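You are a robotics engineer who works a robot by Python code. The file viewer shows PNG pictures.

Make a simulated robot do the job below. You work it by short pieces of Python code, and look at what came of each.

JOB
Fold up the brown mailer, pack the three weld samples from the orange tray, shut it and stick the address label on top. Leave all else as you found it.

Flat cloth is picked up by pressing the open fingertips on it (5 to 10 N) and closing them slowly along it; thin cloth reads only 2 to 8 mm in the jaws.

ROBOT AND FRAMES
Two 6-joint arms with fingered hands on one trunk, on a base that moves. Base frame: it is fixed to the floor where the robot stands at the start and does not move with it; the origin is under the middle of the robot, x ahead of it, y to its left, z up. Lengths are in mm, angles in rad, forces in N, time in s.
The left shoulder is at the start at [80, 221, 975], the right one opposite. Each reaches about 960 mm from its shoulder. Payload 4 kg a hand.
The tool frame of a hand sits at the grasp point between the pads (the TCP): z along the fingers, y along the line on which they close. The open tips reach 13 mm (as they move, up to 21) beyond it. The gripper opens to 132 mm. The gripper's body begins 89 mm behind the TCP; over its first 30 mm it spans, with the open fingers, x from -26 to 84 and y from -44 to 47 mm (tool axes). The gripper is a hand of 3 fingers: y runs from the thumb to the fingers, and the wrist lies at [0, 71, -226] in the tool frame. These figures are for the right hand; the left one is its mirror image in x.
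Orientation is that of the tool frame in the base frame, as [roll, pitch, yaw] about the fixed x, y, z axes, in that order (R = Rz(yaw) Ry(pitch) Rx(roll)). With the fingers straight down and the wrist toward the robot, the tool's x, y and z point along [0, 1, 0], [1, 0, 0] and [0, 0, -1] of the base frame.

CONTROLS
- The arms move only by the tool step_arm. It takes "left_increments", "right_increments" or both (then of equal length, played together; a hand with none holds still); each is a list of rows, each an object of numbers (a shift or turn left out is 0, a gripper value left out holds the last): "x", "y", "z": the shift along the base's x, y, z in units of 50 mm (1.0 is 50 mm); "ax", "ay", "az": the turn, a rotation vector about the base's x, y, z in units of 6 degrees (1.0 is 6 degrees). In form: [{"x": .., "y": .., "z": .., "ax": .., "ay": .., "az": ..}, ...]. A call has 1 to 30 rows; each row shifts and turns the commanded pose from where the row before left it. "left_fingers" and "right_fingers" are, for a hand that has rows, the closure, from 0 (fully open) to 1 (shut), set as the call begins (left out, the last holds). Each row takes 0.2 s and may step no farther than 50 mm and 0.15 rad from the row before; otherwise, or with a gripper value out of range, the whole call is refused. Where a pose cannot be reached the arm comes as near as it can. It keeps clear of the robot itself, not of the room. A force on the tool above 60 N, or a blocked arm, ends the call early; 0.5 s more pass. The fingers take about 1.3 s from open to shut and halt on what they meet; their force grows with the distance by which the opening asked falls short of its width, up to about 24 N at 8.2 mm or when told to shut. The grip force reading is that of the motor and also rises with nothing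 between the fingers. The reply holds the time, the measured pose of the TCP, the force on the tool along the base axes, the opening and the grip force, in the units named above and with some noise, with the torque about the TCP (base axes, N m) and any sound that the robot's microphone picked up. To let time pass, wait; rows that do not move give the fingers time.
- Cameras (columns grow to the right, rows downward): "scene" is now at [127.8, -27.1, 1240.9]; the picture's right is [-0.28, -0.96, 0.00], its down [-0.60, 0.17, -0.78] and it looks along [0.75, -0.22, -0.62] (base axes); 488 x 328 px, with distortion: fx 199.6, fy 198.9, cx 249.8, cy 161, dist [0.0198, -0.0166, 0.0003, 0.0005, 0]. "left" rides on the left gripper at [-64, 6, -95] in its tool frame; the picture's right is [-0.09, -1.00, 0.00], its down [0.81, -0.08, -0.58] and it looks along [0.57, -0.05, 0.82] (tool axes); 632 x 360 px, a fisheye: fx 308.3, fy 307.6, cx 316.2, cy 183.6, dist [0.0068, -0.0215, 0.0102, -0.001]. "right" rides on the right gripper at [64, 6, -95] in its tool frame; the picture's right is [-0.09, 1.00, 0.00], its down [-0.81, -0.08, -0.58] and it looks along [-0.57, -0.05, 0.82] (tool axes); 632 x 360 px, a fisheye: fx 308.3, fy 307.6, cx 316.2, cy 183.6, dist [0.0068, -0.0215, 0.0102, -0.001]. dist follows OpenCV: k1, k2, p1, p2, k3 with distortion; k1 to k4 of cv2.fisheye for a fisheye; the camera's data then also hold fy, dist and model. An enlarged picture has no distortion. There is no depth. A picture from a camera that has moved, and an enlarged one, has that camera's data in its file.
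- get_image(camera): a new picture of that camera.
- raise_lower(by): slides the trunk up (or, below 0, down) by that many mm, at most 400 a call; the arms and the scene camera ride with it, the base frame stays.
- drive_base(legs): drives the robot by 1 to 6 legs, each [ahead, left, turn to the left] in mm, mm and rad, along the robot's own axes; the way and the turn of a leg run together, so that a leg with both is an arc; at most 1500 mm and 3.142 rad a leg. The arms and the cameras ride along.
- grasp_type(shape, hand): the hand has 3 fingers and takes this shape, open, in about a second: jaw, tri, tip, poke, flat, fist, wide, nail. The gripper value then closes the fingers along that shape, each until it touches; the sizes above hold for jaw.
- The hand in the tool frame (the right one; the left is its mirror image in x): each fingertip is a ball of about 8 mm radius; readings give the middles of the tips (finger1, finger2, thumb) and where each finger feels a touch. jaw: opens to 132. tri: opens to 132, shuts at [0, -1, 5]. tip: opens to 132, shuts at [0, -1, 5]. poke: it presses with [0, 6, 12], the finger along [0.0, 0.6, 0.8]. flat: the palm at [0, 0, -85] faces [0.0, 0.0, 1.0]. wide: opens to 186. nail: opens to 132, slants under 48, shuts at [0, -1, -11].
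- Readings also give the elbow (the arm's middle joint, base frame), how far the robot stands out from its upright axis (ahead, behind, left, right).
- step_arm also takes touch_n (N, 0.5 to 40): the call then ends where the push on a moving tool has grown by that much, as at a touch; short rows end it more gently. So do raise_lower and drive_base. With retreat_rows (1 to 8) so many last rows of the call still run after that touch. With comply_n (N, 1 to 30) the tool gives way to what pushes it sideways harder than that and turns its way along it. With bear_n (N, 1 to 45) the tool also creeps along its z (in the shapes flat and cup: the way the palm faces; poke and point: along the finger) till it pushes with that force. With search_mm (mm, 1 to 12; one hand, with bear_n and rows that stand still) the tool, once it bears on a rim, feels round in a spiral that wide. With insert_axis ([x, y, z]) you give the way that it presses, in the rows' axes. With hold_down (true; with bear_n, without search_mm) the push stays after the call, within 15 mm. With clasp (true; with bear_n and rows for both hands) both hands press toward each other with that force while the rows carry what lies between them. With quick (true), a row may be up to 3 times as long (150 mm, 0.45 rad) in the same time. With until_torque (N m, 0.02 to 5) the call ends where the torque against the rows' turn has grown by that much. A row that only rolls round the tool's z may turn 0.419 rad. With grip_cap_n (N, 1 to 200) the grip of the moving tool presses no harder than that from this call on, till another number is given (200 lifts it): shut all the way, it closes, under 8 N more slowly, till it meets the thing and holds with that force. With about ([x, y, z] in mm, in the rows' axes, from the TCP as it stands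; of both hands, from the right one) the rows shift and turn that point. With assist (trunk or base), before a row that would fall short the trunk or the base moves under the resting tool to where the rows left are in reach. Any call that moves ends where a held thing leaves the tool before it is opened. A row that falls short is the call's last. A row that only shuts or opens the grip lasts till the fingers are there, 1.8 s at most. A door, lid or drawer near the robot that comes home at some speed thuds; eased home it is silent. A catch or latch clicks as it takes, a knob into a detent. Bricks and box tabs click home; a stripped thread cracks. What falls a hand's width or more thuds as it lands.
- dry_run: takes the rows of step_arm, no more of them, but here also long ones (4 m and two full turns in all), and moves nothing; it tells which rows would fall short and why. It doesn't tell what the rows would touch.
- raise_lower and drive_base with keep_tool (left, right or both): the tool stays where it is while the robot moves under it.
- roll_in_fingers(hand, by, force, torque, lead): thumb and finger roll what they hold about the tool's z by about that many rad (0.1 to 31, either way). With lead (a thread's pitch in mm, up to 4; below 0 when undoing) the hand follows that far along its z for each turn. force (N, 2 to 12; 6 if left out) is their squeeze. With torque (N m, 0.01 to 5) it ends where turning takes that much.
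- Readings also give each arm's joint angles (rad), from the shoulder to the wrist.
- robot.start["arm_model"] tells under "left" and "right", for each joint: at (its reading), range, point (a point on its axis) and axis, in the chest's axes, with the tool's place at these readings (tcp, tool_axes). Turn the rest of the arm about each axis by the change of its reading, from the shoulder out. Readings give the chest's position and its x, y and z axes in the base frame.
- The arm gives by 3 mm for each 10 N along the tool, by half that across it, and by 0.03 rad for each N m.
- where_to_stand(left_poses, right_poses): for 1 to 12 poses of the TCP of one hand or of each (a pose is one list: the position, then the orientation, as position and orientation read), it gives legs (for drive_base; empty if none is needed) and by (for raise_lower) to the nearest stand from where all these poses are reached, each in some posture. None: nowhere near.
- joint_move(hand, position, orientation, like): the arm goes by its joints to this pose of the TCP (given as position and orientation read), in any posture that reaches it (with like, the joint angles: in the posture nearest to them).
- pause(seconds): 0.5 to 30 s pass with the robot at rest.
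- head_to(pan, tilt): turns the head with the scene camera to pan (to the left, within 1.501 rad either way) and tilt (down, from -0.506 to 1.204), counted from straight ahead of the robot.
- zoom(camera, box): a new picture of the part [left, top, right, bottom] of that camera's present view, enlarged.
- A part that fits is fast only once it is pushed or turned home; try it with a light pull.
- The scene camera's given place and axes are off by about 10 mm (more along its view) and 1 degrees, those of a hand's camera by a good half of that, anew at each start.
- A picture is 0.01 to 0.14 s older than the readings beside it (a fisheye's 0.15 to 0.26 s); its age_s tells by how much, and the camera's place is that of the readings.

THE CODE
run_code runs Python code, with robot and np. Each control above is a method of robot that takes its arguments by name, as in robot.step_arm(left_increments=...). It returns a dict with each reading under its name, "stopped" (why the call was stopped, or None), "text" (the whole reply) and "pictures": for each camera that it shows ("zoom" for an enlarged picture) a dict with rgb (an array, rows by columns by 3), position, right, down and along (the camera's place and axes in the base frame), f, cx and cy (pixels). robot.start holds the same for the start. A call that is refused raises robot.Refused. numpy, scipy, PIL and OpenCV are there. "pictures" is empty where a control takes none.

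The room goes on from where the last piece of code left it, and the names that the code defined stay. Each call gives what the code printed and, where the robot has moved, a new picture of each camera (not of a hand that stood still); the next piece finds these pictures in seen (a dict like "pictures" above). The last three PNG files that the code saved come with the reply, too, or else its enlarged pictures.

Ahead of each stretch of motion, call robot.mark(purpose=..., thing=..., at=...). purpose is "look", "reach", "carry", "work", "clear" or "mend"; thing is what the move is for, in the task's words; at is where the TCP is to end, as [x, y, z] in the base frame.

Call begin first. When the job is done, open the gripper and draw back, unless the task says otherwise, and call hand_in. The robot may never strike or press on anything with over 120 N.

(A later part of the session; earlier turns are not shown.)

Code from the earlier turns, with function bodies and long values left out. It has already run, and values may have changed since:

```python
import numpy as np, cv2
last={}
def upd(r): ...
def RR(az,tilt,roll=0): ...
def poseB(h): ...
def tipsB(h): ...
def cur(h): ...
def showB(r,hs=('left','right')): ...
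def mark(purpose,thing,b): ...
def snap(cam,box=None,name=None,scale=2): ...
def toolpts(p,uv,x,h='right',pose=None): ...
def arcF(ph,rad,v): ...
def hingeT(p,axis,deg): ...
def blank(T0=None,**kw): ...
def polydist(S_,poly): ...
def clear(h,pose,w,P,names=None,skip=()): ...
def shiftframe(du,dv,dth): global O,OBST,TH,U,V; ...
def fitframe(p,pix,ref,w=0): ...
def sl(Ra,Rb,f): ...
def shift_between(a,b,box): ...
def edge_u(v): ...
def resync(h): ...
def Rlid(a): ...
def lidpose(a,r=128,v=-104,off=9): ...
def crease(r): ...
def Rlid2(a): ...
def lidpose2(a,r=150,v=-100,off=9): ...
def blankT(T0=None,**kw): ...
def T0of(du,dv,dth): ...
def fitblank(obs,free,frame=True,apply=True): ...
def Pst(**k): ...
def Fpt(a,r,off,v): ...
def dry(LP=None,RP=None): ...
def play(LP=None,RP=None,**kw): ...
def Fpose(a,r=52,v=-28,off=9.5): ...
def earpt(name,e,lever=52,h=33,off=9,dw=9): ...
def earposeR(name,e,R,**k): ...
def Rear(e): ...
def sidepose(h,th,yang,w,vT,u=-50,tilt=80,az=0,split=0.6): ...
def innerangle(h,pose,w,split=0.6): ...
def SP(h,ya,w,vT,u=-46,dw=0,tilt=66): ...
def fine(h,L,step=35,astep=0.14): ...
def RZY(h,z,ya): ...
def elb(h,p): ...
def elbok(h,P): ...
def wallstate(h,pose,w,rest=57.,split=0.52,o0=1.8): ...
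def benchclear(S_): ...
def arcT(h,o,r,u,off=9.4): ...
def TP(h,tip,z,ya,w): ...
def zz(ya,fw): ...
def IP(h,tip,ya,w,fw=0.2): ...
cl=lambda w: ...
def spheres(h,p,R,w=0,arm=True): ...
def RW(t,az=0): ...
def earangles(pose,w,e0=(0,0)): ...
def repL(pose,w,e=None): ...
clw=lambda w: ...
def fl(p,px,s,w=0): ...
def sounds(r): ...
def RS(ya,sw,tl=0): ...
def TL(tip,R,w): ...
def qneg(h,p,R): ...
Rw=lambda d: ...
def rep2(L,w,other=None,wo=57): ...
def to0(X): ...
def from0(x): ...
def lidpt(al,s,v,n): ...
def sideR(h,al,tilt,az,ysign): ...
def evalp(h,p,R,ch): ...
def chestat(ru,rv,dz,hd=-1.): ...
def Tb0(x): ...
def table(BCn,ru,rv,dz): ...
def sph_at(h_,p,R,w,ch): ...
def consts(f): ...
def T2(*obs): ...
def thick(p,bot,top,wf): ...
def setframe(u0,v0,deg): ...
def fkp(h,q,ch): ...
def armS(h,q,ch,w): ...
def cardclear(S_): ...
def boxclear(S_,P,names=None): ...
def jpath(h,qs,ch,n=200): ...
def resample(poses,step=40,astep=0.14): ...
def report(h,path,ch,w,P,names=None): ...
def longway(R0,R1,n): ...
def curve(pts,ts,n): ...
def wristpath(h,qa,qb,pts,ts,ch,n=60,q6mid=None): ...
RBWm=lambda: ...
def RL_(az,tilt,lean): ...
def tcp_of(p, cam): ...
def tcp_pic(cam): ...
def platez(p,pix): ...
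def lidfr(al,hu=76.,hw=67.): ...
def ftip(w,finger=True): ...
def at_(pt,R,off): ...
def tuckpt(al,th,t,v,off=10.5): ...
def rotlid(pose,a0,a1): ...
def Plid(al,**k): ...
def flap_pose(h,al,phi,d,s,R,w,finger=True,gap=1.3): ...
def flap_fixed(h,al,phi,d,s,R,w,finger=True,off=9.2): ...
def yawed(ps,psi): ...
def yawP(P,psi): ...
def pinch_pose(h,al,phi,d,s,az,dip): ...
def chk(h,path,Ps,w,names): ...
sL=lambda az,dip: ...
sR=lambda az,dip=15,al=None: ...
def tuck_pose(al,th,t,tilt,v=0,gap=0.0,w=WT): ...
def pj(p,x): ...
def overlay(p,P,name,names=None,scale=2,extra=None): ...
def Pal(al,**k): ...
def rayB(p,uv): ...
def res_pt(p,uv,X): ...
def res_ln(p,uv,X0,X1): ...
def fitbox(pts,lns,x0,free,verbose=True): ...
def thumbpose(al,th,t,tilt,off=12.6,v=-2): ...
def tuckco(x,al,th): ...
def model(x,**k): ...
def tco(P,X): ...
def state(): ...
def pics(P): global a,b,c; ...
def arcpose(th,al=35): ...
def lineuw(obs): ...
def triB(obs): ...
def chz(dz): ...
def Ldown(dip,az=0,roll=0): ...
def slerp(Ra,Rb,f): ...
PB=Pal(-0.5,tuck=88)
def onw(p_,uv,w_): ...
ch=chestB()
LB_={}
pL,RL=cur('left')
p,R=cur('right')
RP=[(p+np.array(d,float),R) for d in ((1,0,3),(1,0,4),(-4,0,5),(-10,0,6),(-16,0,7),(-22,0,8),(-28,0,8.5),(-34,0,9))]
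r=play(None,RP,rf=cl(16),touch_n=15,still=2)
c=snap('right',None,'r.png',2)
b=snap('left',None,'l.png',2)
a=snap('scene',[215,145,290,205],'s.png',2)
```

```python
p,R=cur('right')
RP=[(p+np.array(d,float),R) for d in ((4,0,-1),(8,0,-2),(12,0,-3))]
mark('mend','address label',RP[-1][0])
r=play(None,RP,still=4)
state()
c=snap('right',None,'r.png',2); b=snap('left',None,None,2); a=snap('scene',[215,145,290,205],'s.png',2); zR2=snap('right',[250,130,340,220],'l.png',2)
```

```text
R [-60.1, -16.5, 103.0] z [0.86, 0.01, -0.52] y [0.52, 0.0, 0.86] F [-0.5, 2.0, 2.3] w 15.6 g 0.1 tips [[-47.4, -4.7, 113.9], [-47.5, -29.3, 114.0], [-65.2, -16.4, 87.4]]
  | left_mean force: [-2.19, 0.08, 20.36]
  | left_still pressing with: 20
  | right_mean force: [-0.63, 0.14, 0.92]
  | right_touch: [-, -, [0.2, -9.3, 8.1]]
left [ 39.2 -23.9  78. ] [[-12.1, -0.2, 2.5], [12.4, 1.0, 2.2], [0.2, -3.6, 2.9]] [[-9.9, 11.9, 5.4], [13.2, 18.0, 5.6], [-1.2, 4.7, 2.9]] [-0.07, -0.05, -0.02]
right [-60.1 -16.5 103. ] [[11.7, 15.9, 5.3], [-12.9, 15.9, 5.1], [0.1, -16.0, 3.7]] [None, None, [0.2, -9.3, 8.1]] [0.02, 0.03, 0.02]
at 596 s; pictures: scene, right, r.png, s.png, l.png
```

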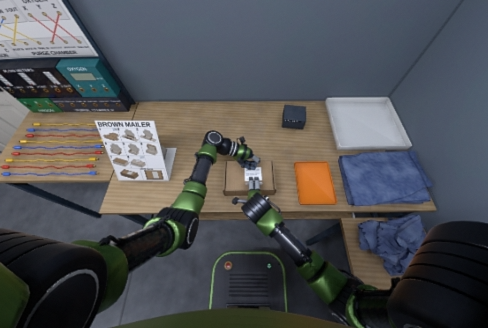

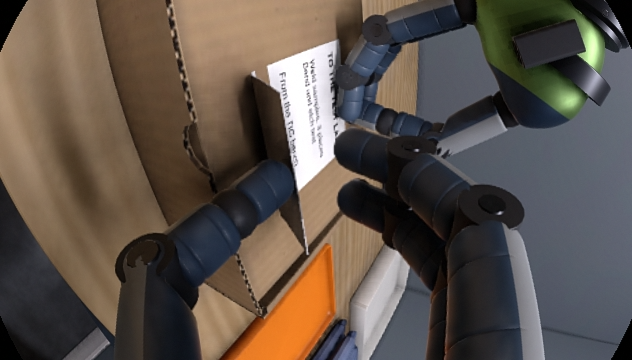

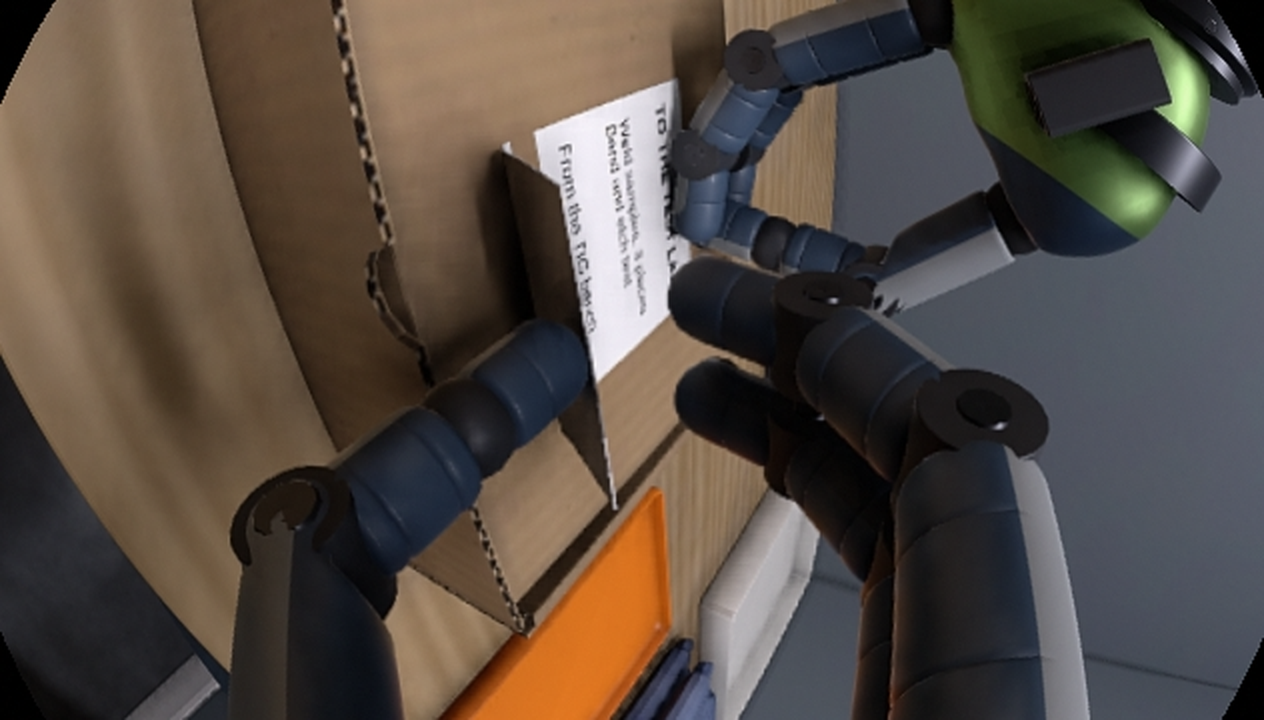

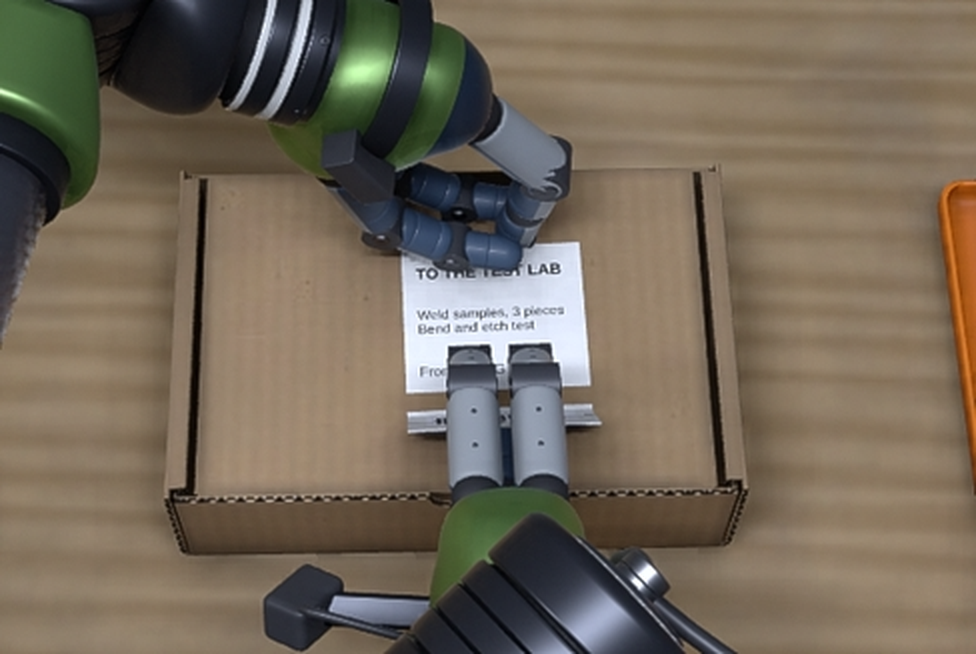

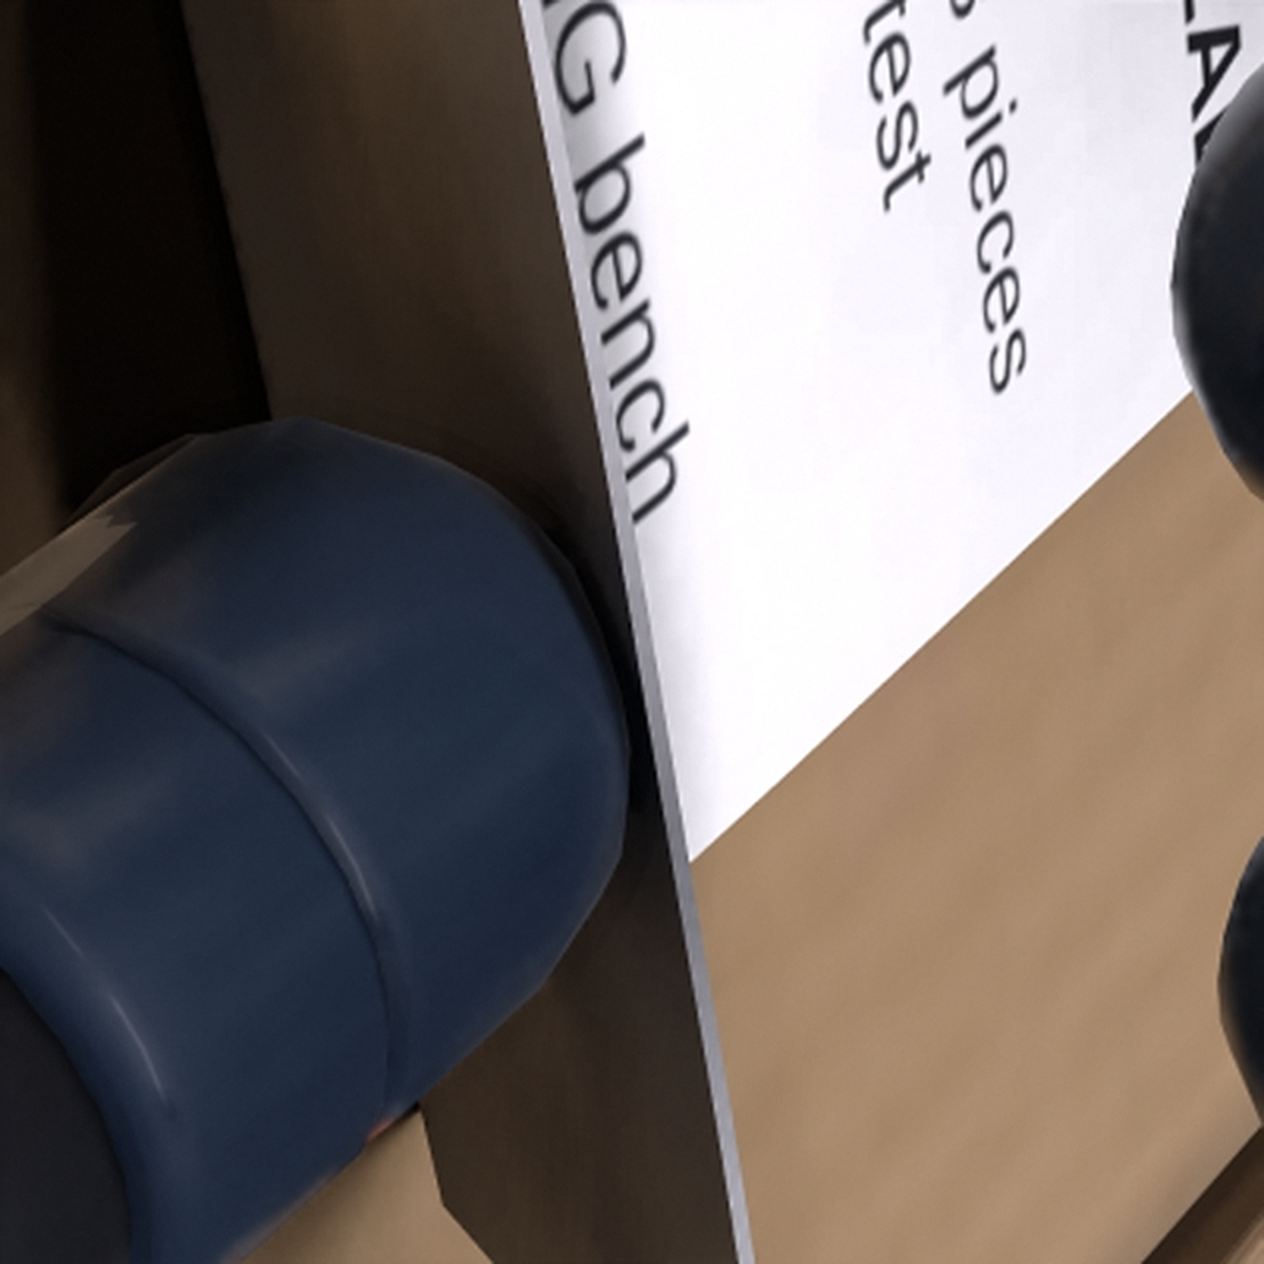

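```python
p,R=cur('right'); print(p,poseB('right')[0])
RP=[(p+np.array([0.6,0,-0.8])*d,R) for d in (3,6,9)]
report('right',RP[-1:],ch,16,PB,['lid','F'])
mark('mend','address label',RP[-1][0])
r=play(None,RP,touch_n=16,still=3)
print(r['stopped']); state()
c=snap('right',None,'r.png',2); a=snap('scene',[215,145,290,205],'s.png',2)
```

```text
[-58.35185859 -17.00931707 103.4939293 ] [-60.11666628 -16.46556951 103.02305551]
0 [-53. -17.  96.] z [ 0.86  0.   -0.52] m 0.62 [-0.75 -0.25  1.89 -0.22 -1.38  0.73] lid 8.2 card 370 low 73
R [-53.4, -18.7, 96.7] z [0.86, 0.0, -0.52] y [0.52, 0.0, 0.86] F [-0.5, -0.2, -0.4] w 17.2 g 0.0 tips [[-40.7, -6.9, 107.6], [-40.8, -31.5, 107.7], [-58.8, -18.6, 77.4]]
  | left_mean force: [-1.82, 0.65, 20.91]
  | left_still pressing with: 20
  | right_mean force: [-0.81, 0.0, 1.73]
None
left [ 39.4 -24.   78. ] [[-12.1, -0.2, 2.5], [12.4, 1.0, 2.2], [0.2, -3.6, 2.9]] [[-9.9, 11.9, 5.4], [13.2, 18.0, 5.6], [-1.2, 4.7, 2.9]] [-0.08, -0.03, 0.02]
right [-53.4 -18.7  96.7] [[11.7, 15.9, 5.3], [-12.9, 15.9, 5.1], [0.1, -19.3, 5.4]] [None, None, [0.2, -9.3, 8.1]] [-0.01, 0.0, -0.02]
at 597 s; pictures: scene, right, r.png, s.png
```

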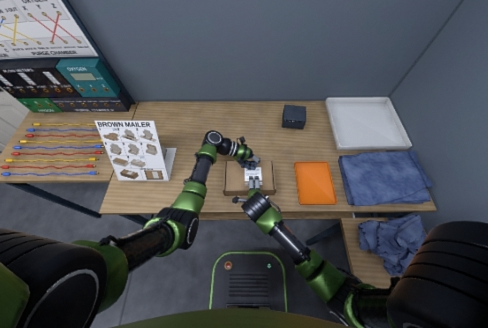

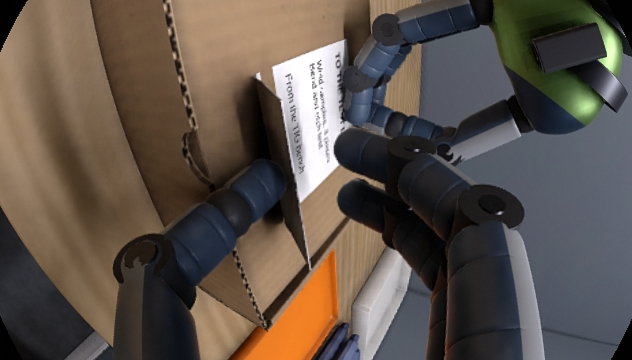

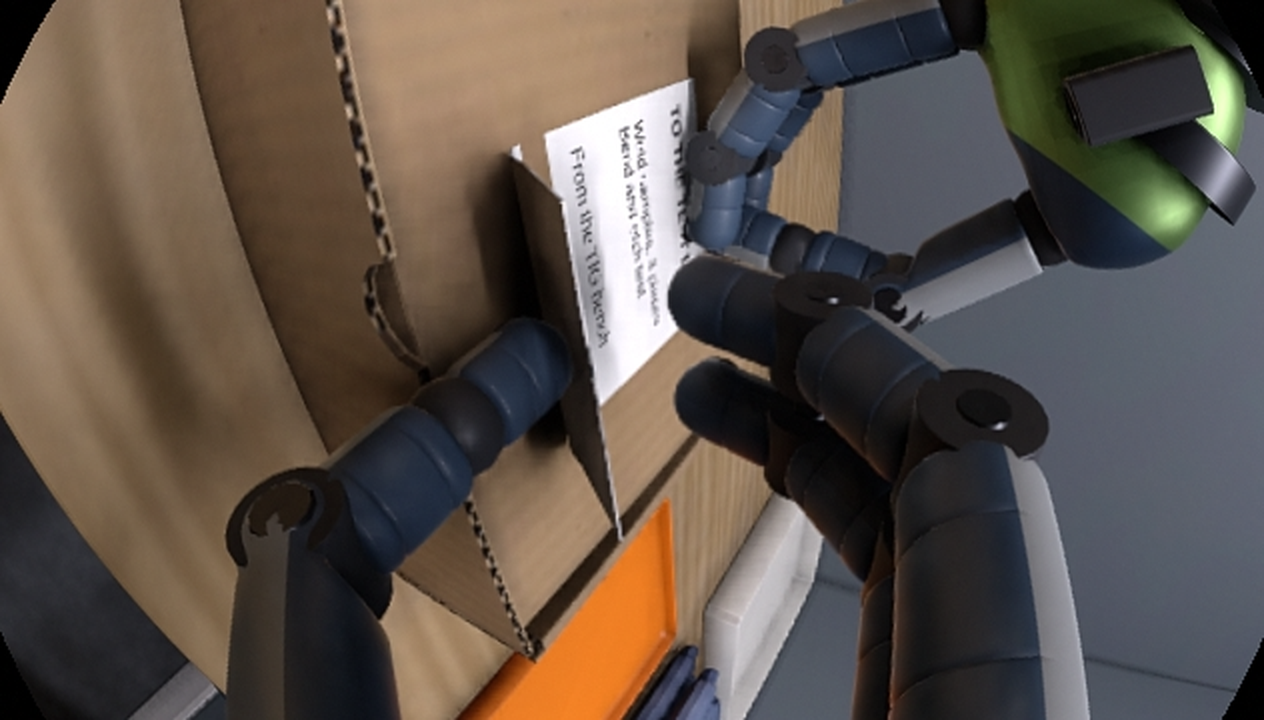

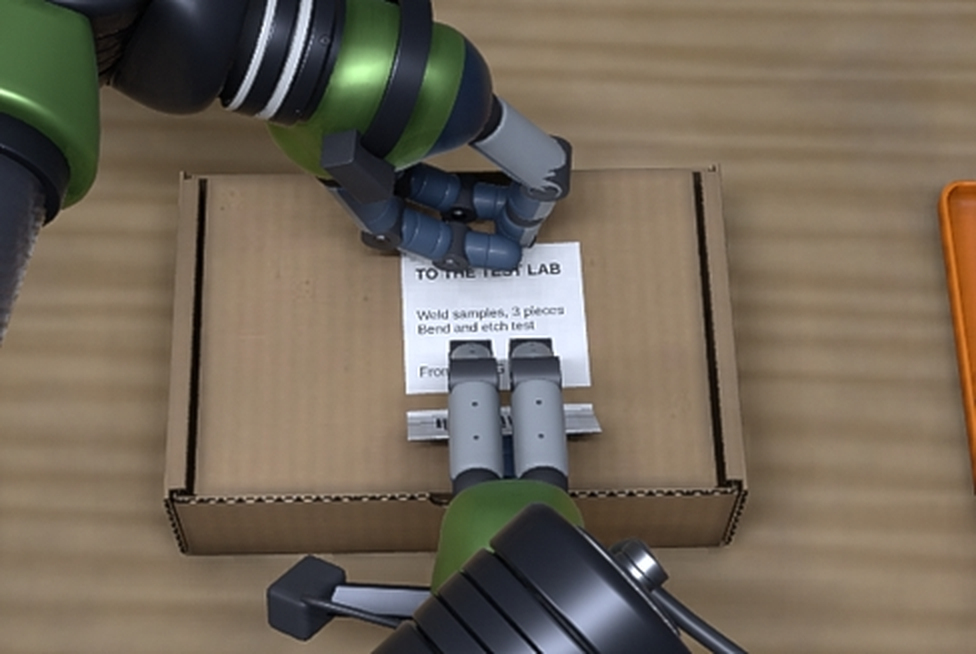

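```python
zR2=snap('right',[250,130,340,220],'l.png',2)
p,R=cur('right')
RP=[(p+np.array(d,float),RR(0,tl)) for d,tl in (((0,0,0),58),((-0.5,0,-1),56),((-1.5,0,-2.5),54),((-2.5,0,-4),52))]
mark('mend','address label',RP[-1][0])
r=play(None,RP,rf=1.0,grip_cap_n=8,still=4)
state()
c=snap('right',None,'r.png',2); a=snap('scene',[215,145,290,205],'s.png',2)
```

```text
R [-56.9, -17.0, 92.0] z [0.79, 0.01, -0.62] y [0.62, -0.0, 0.79] F [-0.5, 1.9, -0.3] w 0.0 g 7.8 tips [[-50.0, -4.3, 93.4], [-48.6, -29.2, 95.2], [-58.8, -17.2, 83.5]]
  | left_mean force: [-1.93, -0.15, 20.84]
  | left_still pressing with: 20
  | right_mean force: [-0.66, 0.7, -0.1]
  | right_touch: [[10.9, 0.5, 1.9], [-11.7, 1.1, 2.8], [0.8, -0.8, 5.7]]
left [ 39.4 -23.9  78. ] [[-12.1, -0.2, 2.5], [12.4, 1.0, 2.2], [0.2, -3.6, 2.9]] [[-9.9, 11.9, 5.4], [13.2, 18.0, 5.6], [-1.2, 4.7, 2.9]] [-0.09, 0.0, 0.05]
right [-56.9 -17.   92. ] [[12.7, 5.3, 4.6], [-12.2, 7.6, 4.5], [-0.2, -7.9, 3.7]] [[10.9, 0.5, 1.9], [-11.7, 1.1, 2.8], [0.8, -0.8, 5.7]] [0.02, 0.04, 0.03]
at 599 s; pictures: scene, right, l.png, r.png, s.png
```

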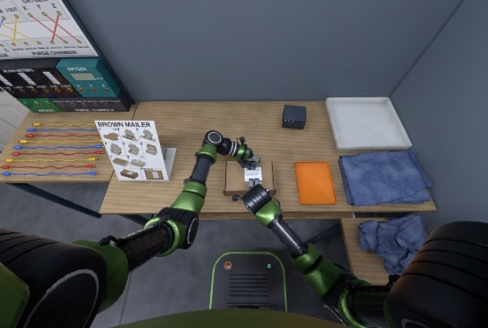

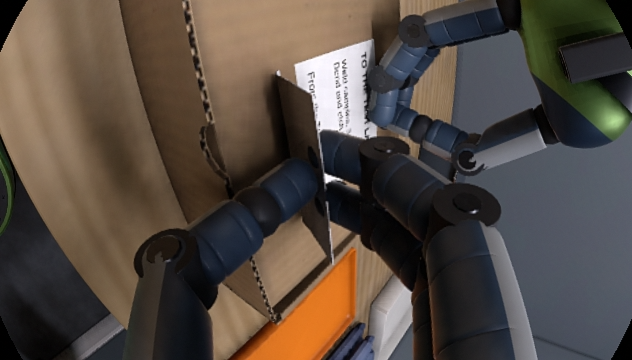

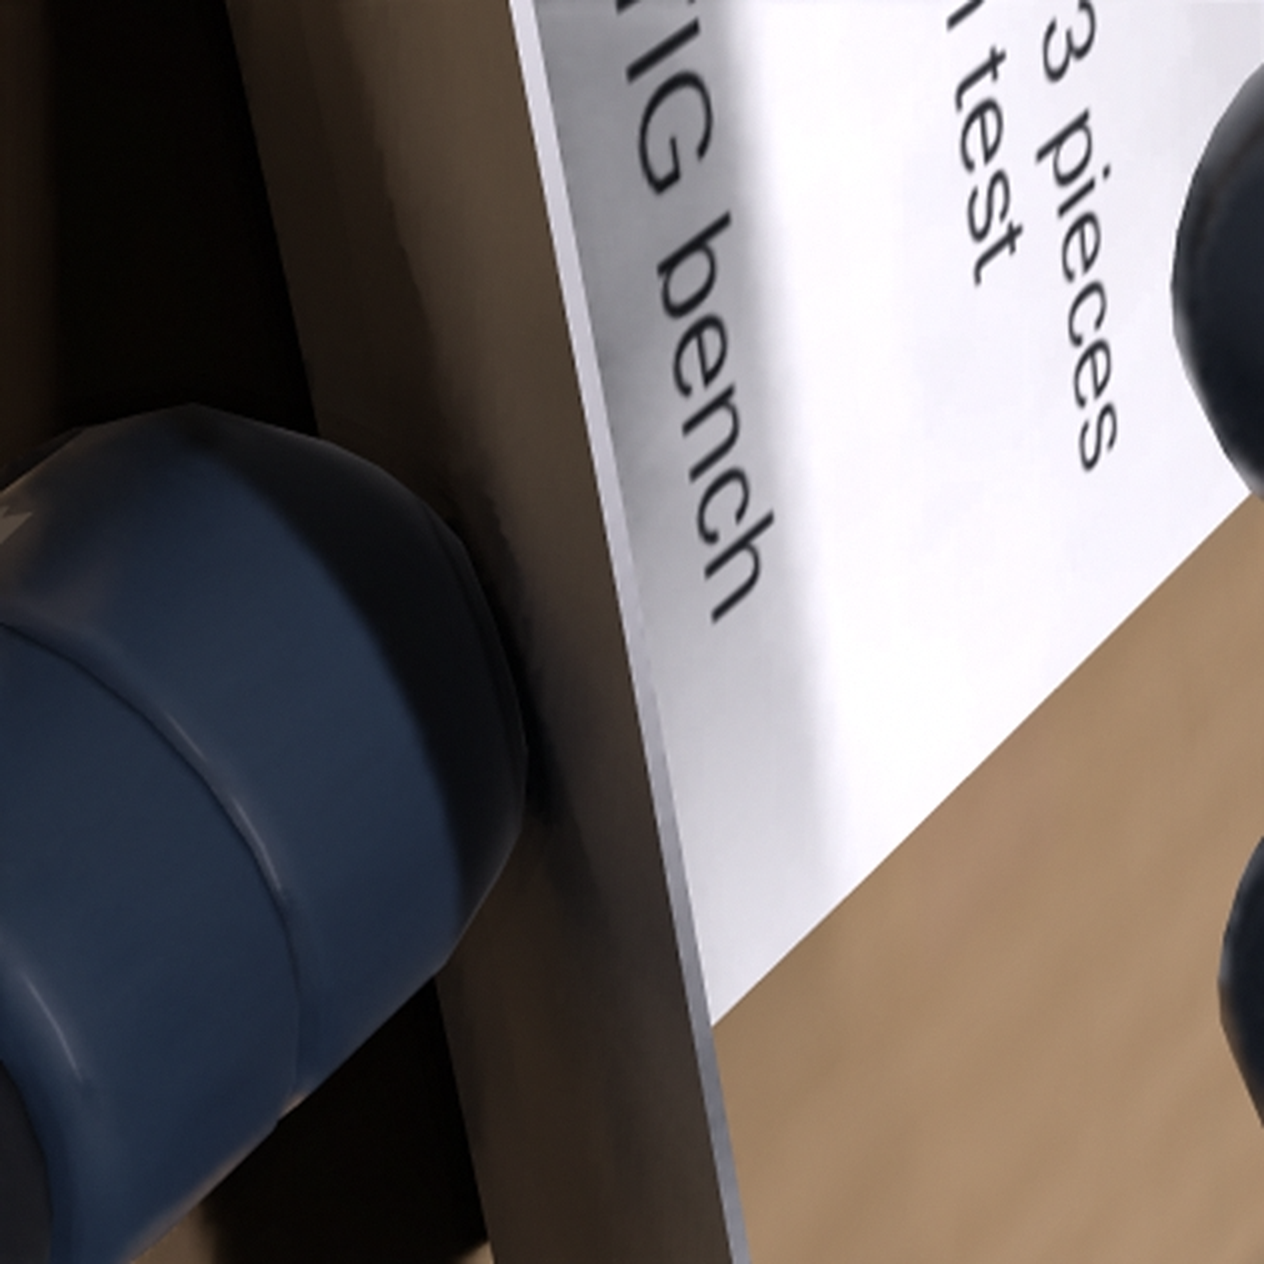

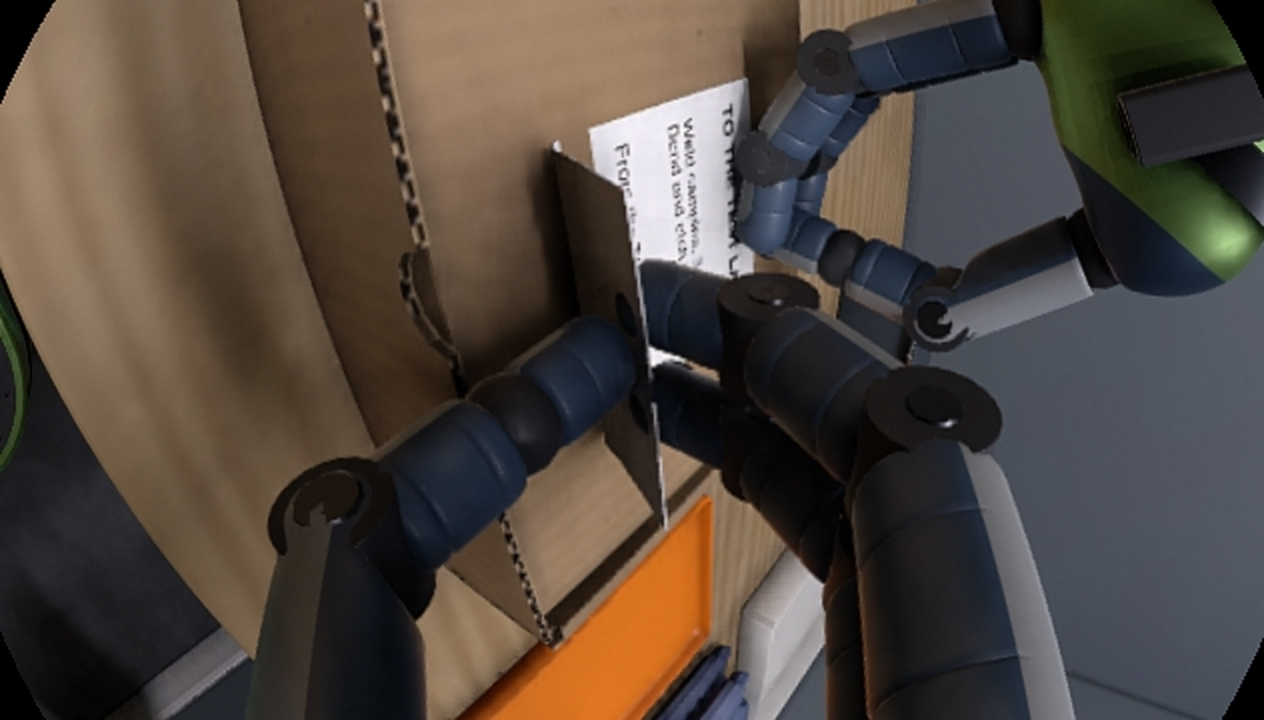

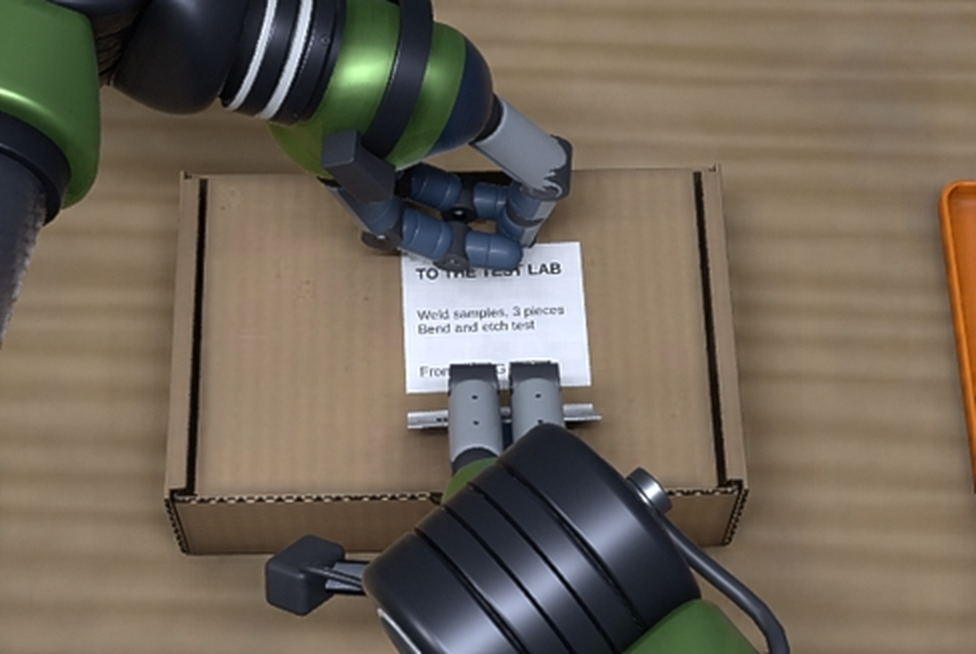

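```python
pL,RL=cur('left'); RL3=Ldown(55,-6,90)
LP=[(pL+np.array([0,0,12.]),RL),(pL+np.array([-3,10,30.]),RL),(np.array([28,15,119.]),slerp(RL,RL3,0.4)),(np.array([20,42,122.]),slerp(RL,RL3,0.75)),(np.array([16,56,120.]),RL3)]
mark('mend','mailer lid',LP[-1][0])
r=play(LP,None)
r=upd(robot.grasp_type(shape='poke',hand='left')); showB(r)
print([l for l in r['text'].split('\n') if l.startswith('left_') or l.startswith('right_')])
state()
c=snap('right',None,'r.png',2); b=snap('left',None,'l.png',2); a=snap('scene',[215,145,290,205],'s.png',2)
```

```text
L [15.1, 56.2, 109.8] z [-0.06, -0.57, -0.82] y [0.08, 0.82, -0.57] F [0.1, -0.6, -0.2] w 0.0 g 12.0 tips [[27.7, 54.6, 105.2], [3.8, 58.0, 104.7], [15.0, 52.6, 109.1]]
  | right_touch: [[11.1, 0.7, 2.5], [-12.2, 2.1, 3.2], [0.2, -0.9, 5.6]]
L [15.3, 56.0, 109.6] z [-0.06, -0.56, -0.83] y [0.08, 0.82, -0.56] F [0.3, -0.4, 0.1] w 0.0 g 0.1 tips [[29.6, 77.5, 117.6], [5.3, 78.9, 119.2], [18.2, 83.9, 104.7]]
R [-55.6, -17.6, 91.2] z [0.79, 0.0, -0.62] y [0.62, -0.0, 0.79] F [-0.7, 0.4, 0.5] w 0.0 g 7.6 tips [[-49.0, -5.7, 92.6], [-47.3, -29.8, 94.4], [-58.2, -17.4, 83.8]]
  | right_touch: [[10.4, 0.7, 2.1], [-11.4, 1.9, 3.2], [0.1, -0.9, 5.5]]
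['left_position: [513.0, -124.6, 962.8]', 'left_orientation: [-2.542, -0.007, -3.02]', 'left_contact_force: [0.4, -0.3, 0.1]', 'left_ft_torque: [-0.05, 0.0, 0.01]', 'left_gripper_width: 0.0', 'left_grasp_force: 0.1', 'left_shape: poke', 'left_fingertips: [[-12.0, 14.3, -19.5], [12.3, 12.6, -20.1], [-0.1, 25.9, -11.7]]', 'left_joint angles: [0.045, 0.176, 0.0, 1.379, 1.293, -1.679, 1.529]', 'left_elbow: [159.1, -20.8, 1153.7]', 'right_position: [460.2, -212.1, 944.4]', 'right_orientation: [2.238, -0.004, 1.794]', 'right_contact_force: [-0.8, 0.2, 0.5]', 'right_ft_torque: [-0.01, 0.01, 0.02]', 'right_gripper_width: 0.0', 'right_grasp_force: 7.6', 'right_shape: jaw', 'right_fingertips: [[11.9, 5.1, 4.3], [-12.2, 7.6, 4.5], [0.2, -7.5, 2.5]]', 'right_touch: [[10.4, 0.7, 2.1], [-11.4, 1.9, 3.2], [0.1, -0.9, 5.5]]', 'right_joint angles: [-0.709, -0.22, 0.0, 1.899, -0.127, -1.513, 0.675]', 'right_elbow: [115.4, -514.2, 1140.3]']
left [ 15.3  56.  109.6] [[-12.0, 14.3, -19.5], [12.3, 12.6, -20.1], [-0.1, 25.9, -11.7]] [[-9.9, 11.9, 5.4], [13.2, 18.0, 5.6], [-1.2, 4.7, 2.9]] [-0.05, 0.0, 0.01]
right [-55.6 -17.6  91.2] [[11.9, 5.1, 4.3], [-12.2, 7.6, 4.5], [0.2, -7.5, 2.5]] [[10.4, 0.7, 2.1], [-11.4, 1.9, 3.2], [0.1, -0.9, 5.5]] [-0.01, 0.01, 0.02]
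at 602 s; pictures: scene, left, r.png, l.png, s.png
```

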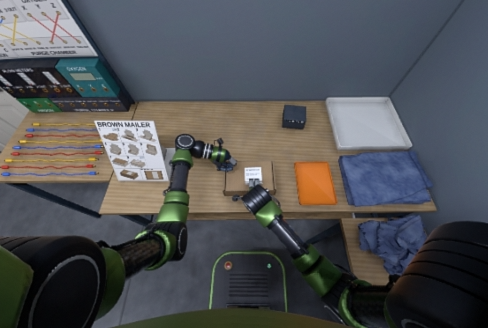

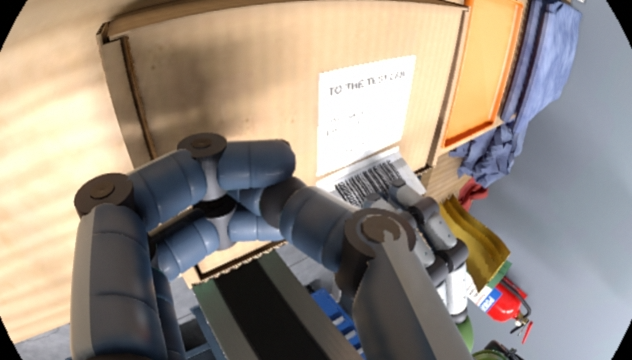

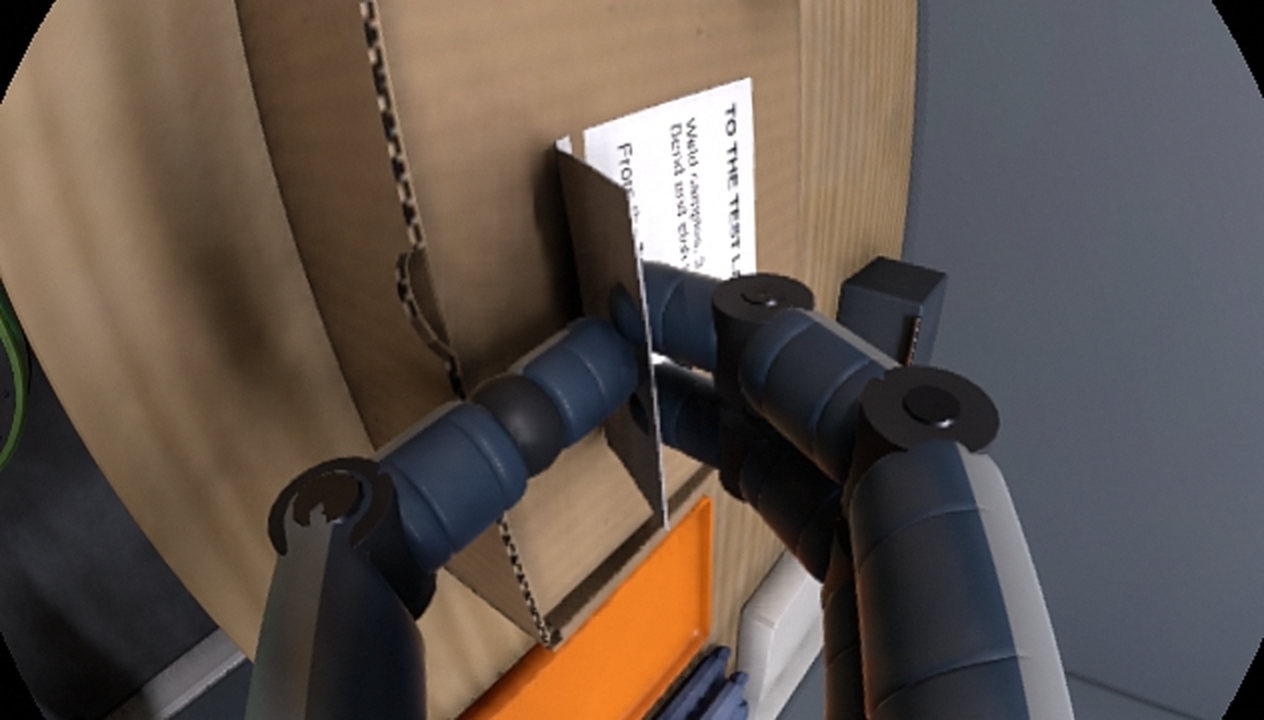

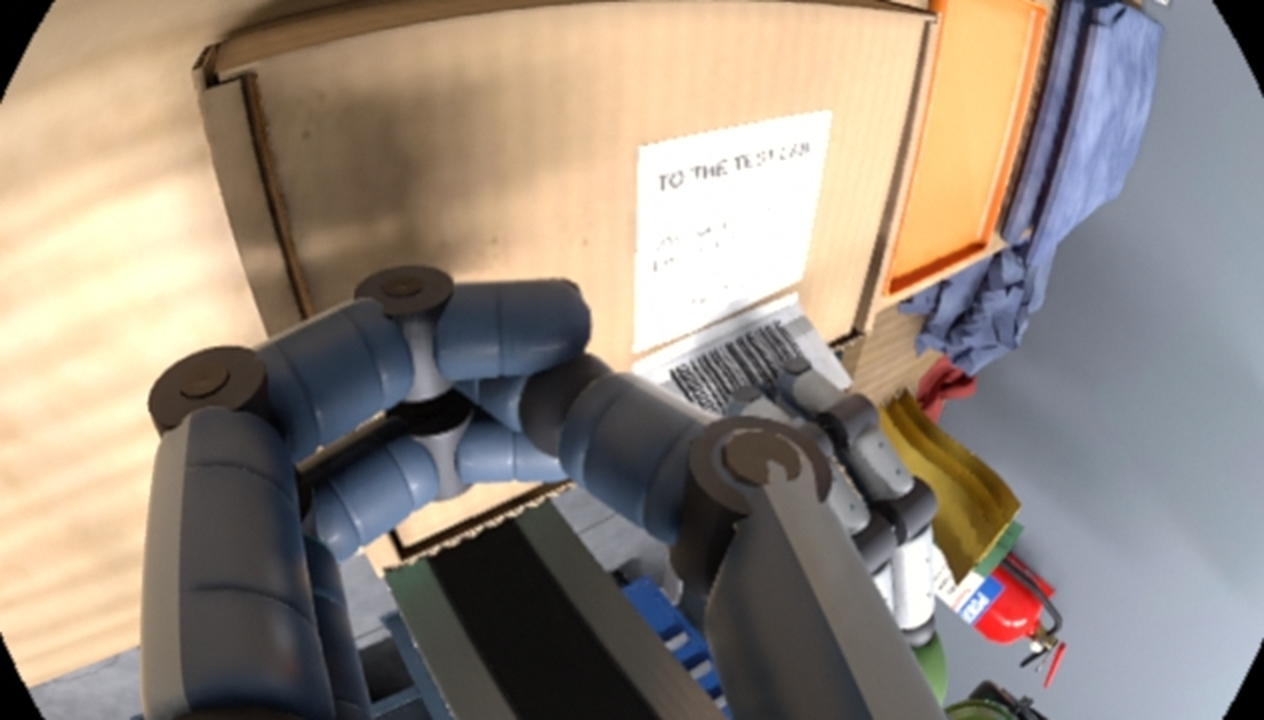

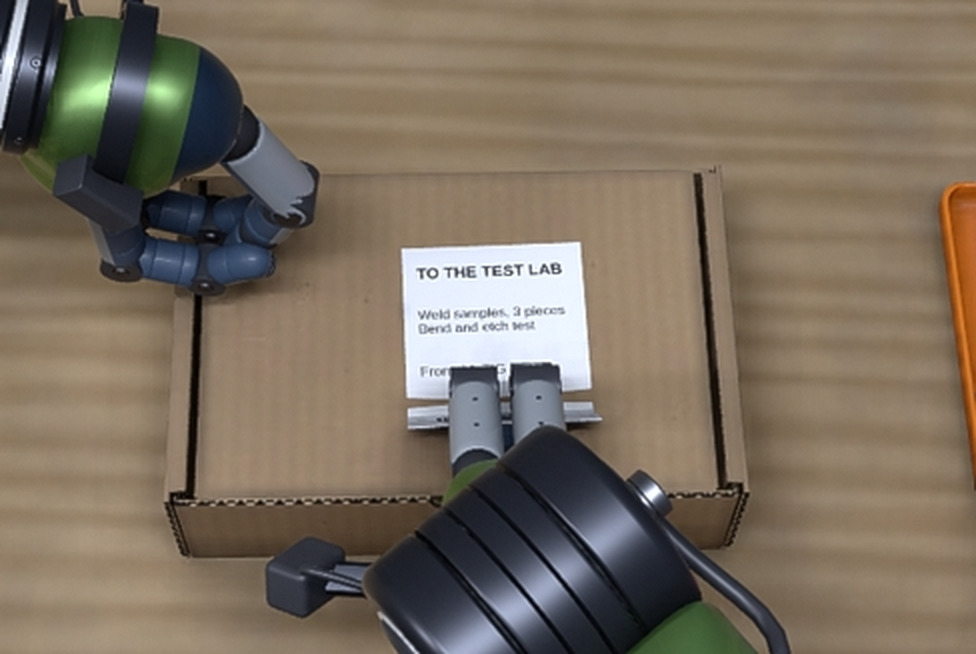

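```python
resync('left'); pL,RL=cur('left'); RL3=Ldown(62,-6,90)
LP=[(np.array([15,53,104.]),slerp(RL,RL3,0.4)),(np.array([14,50,97.]),slerp(RL,RL3,0.8)),(np.array([14,48,91.]),RL3)]
mark('mend','mailer lid',[14,48,80])
r=play(LP,None,lf=0.0,still=4)
state()
c=snap('right',None,'r.png',2); b=snap('left',None,'l.png',2)
```

```text
L [13.7, 49.2, 89.5] z [-0.05, -0.47, -0.88] y [0.09, 0.88, -0.47] F [1.0, 0.1, -0.8] w 0.0 g 0.1 tips [[27.7, 70.9, 100.8], [4.8, 73.6, 101.6], [16.8, 79.1, 90.1]]
  | left_mean force: [0.19, 0.05, -0.04]
  | right_mean force: [-0.82, 0.71, 0.02]
  | right_touch: [[10.8, 1.3, 2.0], [-12.0, 0.5, 3.0], [0.6, -0.9, 6.1]]
left [13.7 49.2 89.5] [[-11.7, 14.9, -20.9], [11.4, 14.8, -21.6], [-0.0, 26.2, -14.7]] [[-9.9, 11.9, 5.4], [13.2, 18.0, 5.6], [-1.2, 4.7, 2.9]] [0.0, 0.02, -0.02]
right [-55.5 -17.6  91.1] [[11.9, 5.1, 4.3], [-12.2, 7.6, 4.5], [0.2, -7.5, 2.5]] [[10.8, 1.3, 2.0], [-12.0, 0.5, 3.0], [0.6, -0.9, 6.1]] [-0.02, 0.01, -0.03]
at 604 s; pictures: scene, left, r.png, l.png
```

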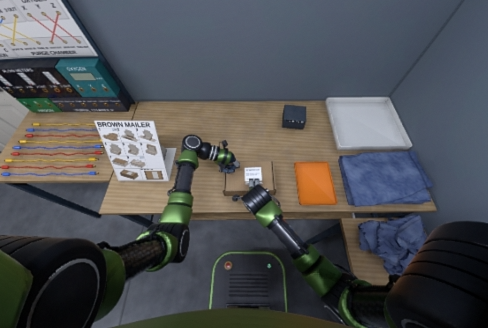

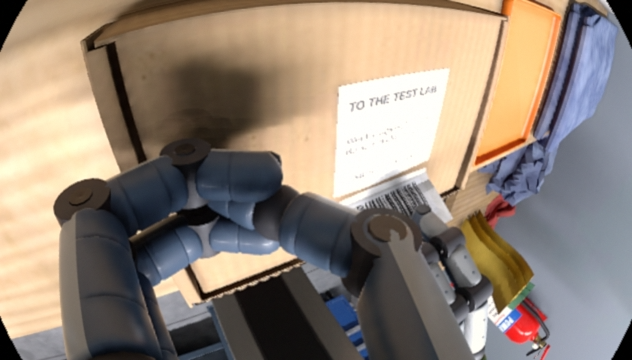

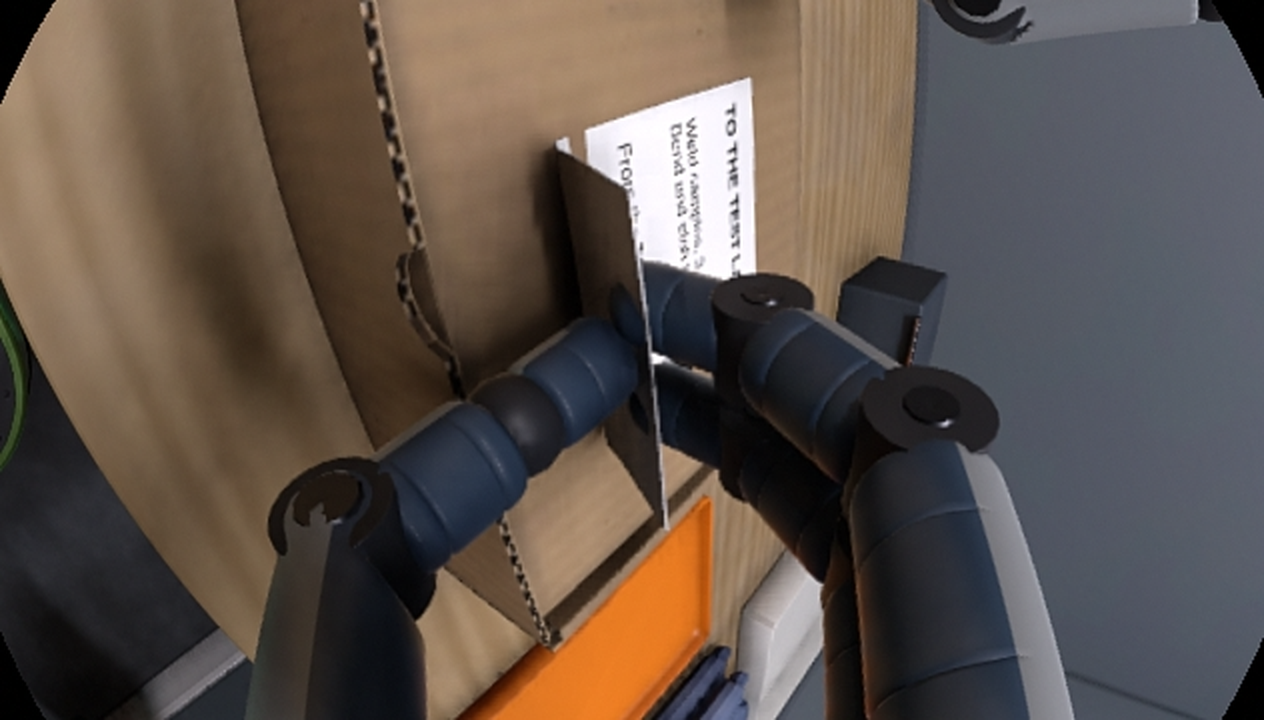

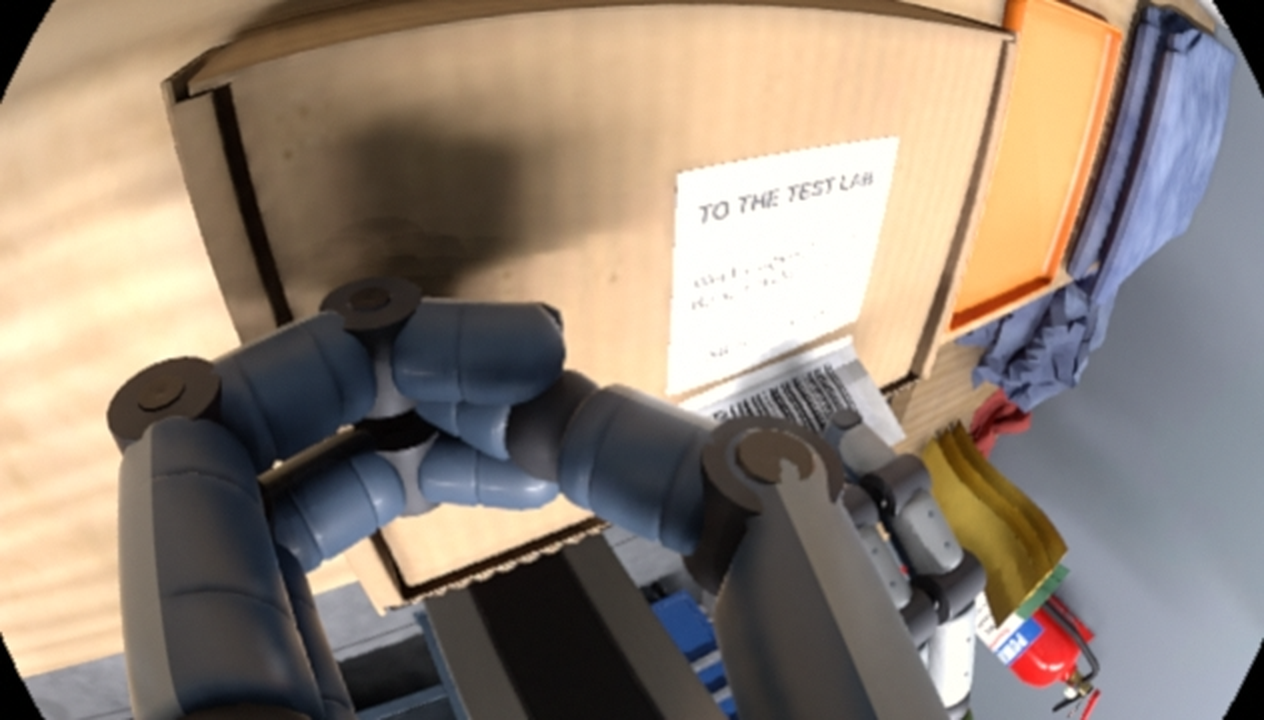

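```python
pL,RL=cur('left')
LP=[(pL+np.array([0,0,d]),RL) for d in (14,30,42)]
mark('mend','mailer lid',LP[-1][0])
r=play(LP,None,quiet=True)
r=upd(robot.grasp_type(shape='jaw',hand='left')); print(last['left_fingertips'],last['left_gripper_width'])
if last['left_gripper_width']>60:
    r=upd(robot.grasp_type(shape='poke',hand='left')); print(last['left_fingertips'])
showB(r)
b=snap('left',None,'l.png',2)
```

```text
[[-11.6, 70.6, 5.7], [12.0, 67.9, 7.2], [-0.8, -65.8, 7.5]] 128.9
[[-13.0, 14.3, -21.1], [11.9, 14.0, -20.6], [-0.4, 26.4, -11.6]]
L [14.6, 48.7, 131.9] z [-0.05, -0.47, -0.88] y [0.09, 0.88, -0.47] F [0.1, -0.5, 0.1] w 0.0 g 0.0 tips [[29.9, 69.8, 143.7], [5.1, 71.9, 143.5], [18.0, 77.3, 129.6]]
R [-55.7, -17.6, 91.2] z [0.79, 0.0, -0.62] y [0.62, -0.0, 0.79] F [-1.4, 0.3, 0.7] w 0.0 g 8.1 tips [[-49.1, -5.7, 92.6], [-47.4, -29.8, 94.4], [-56.7, -17.9, 83.0]]
  | right_touch: [[11.0, 1.2, 3.5], [-11.4, 1.5, 2.8], [0.0, -0.8, 6.1]]
at 607 s; pictures: scene, left, l.png
```

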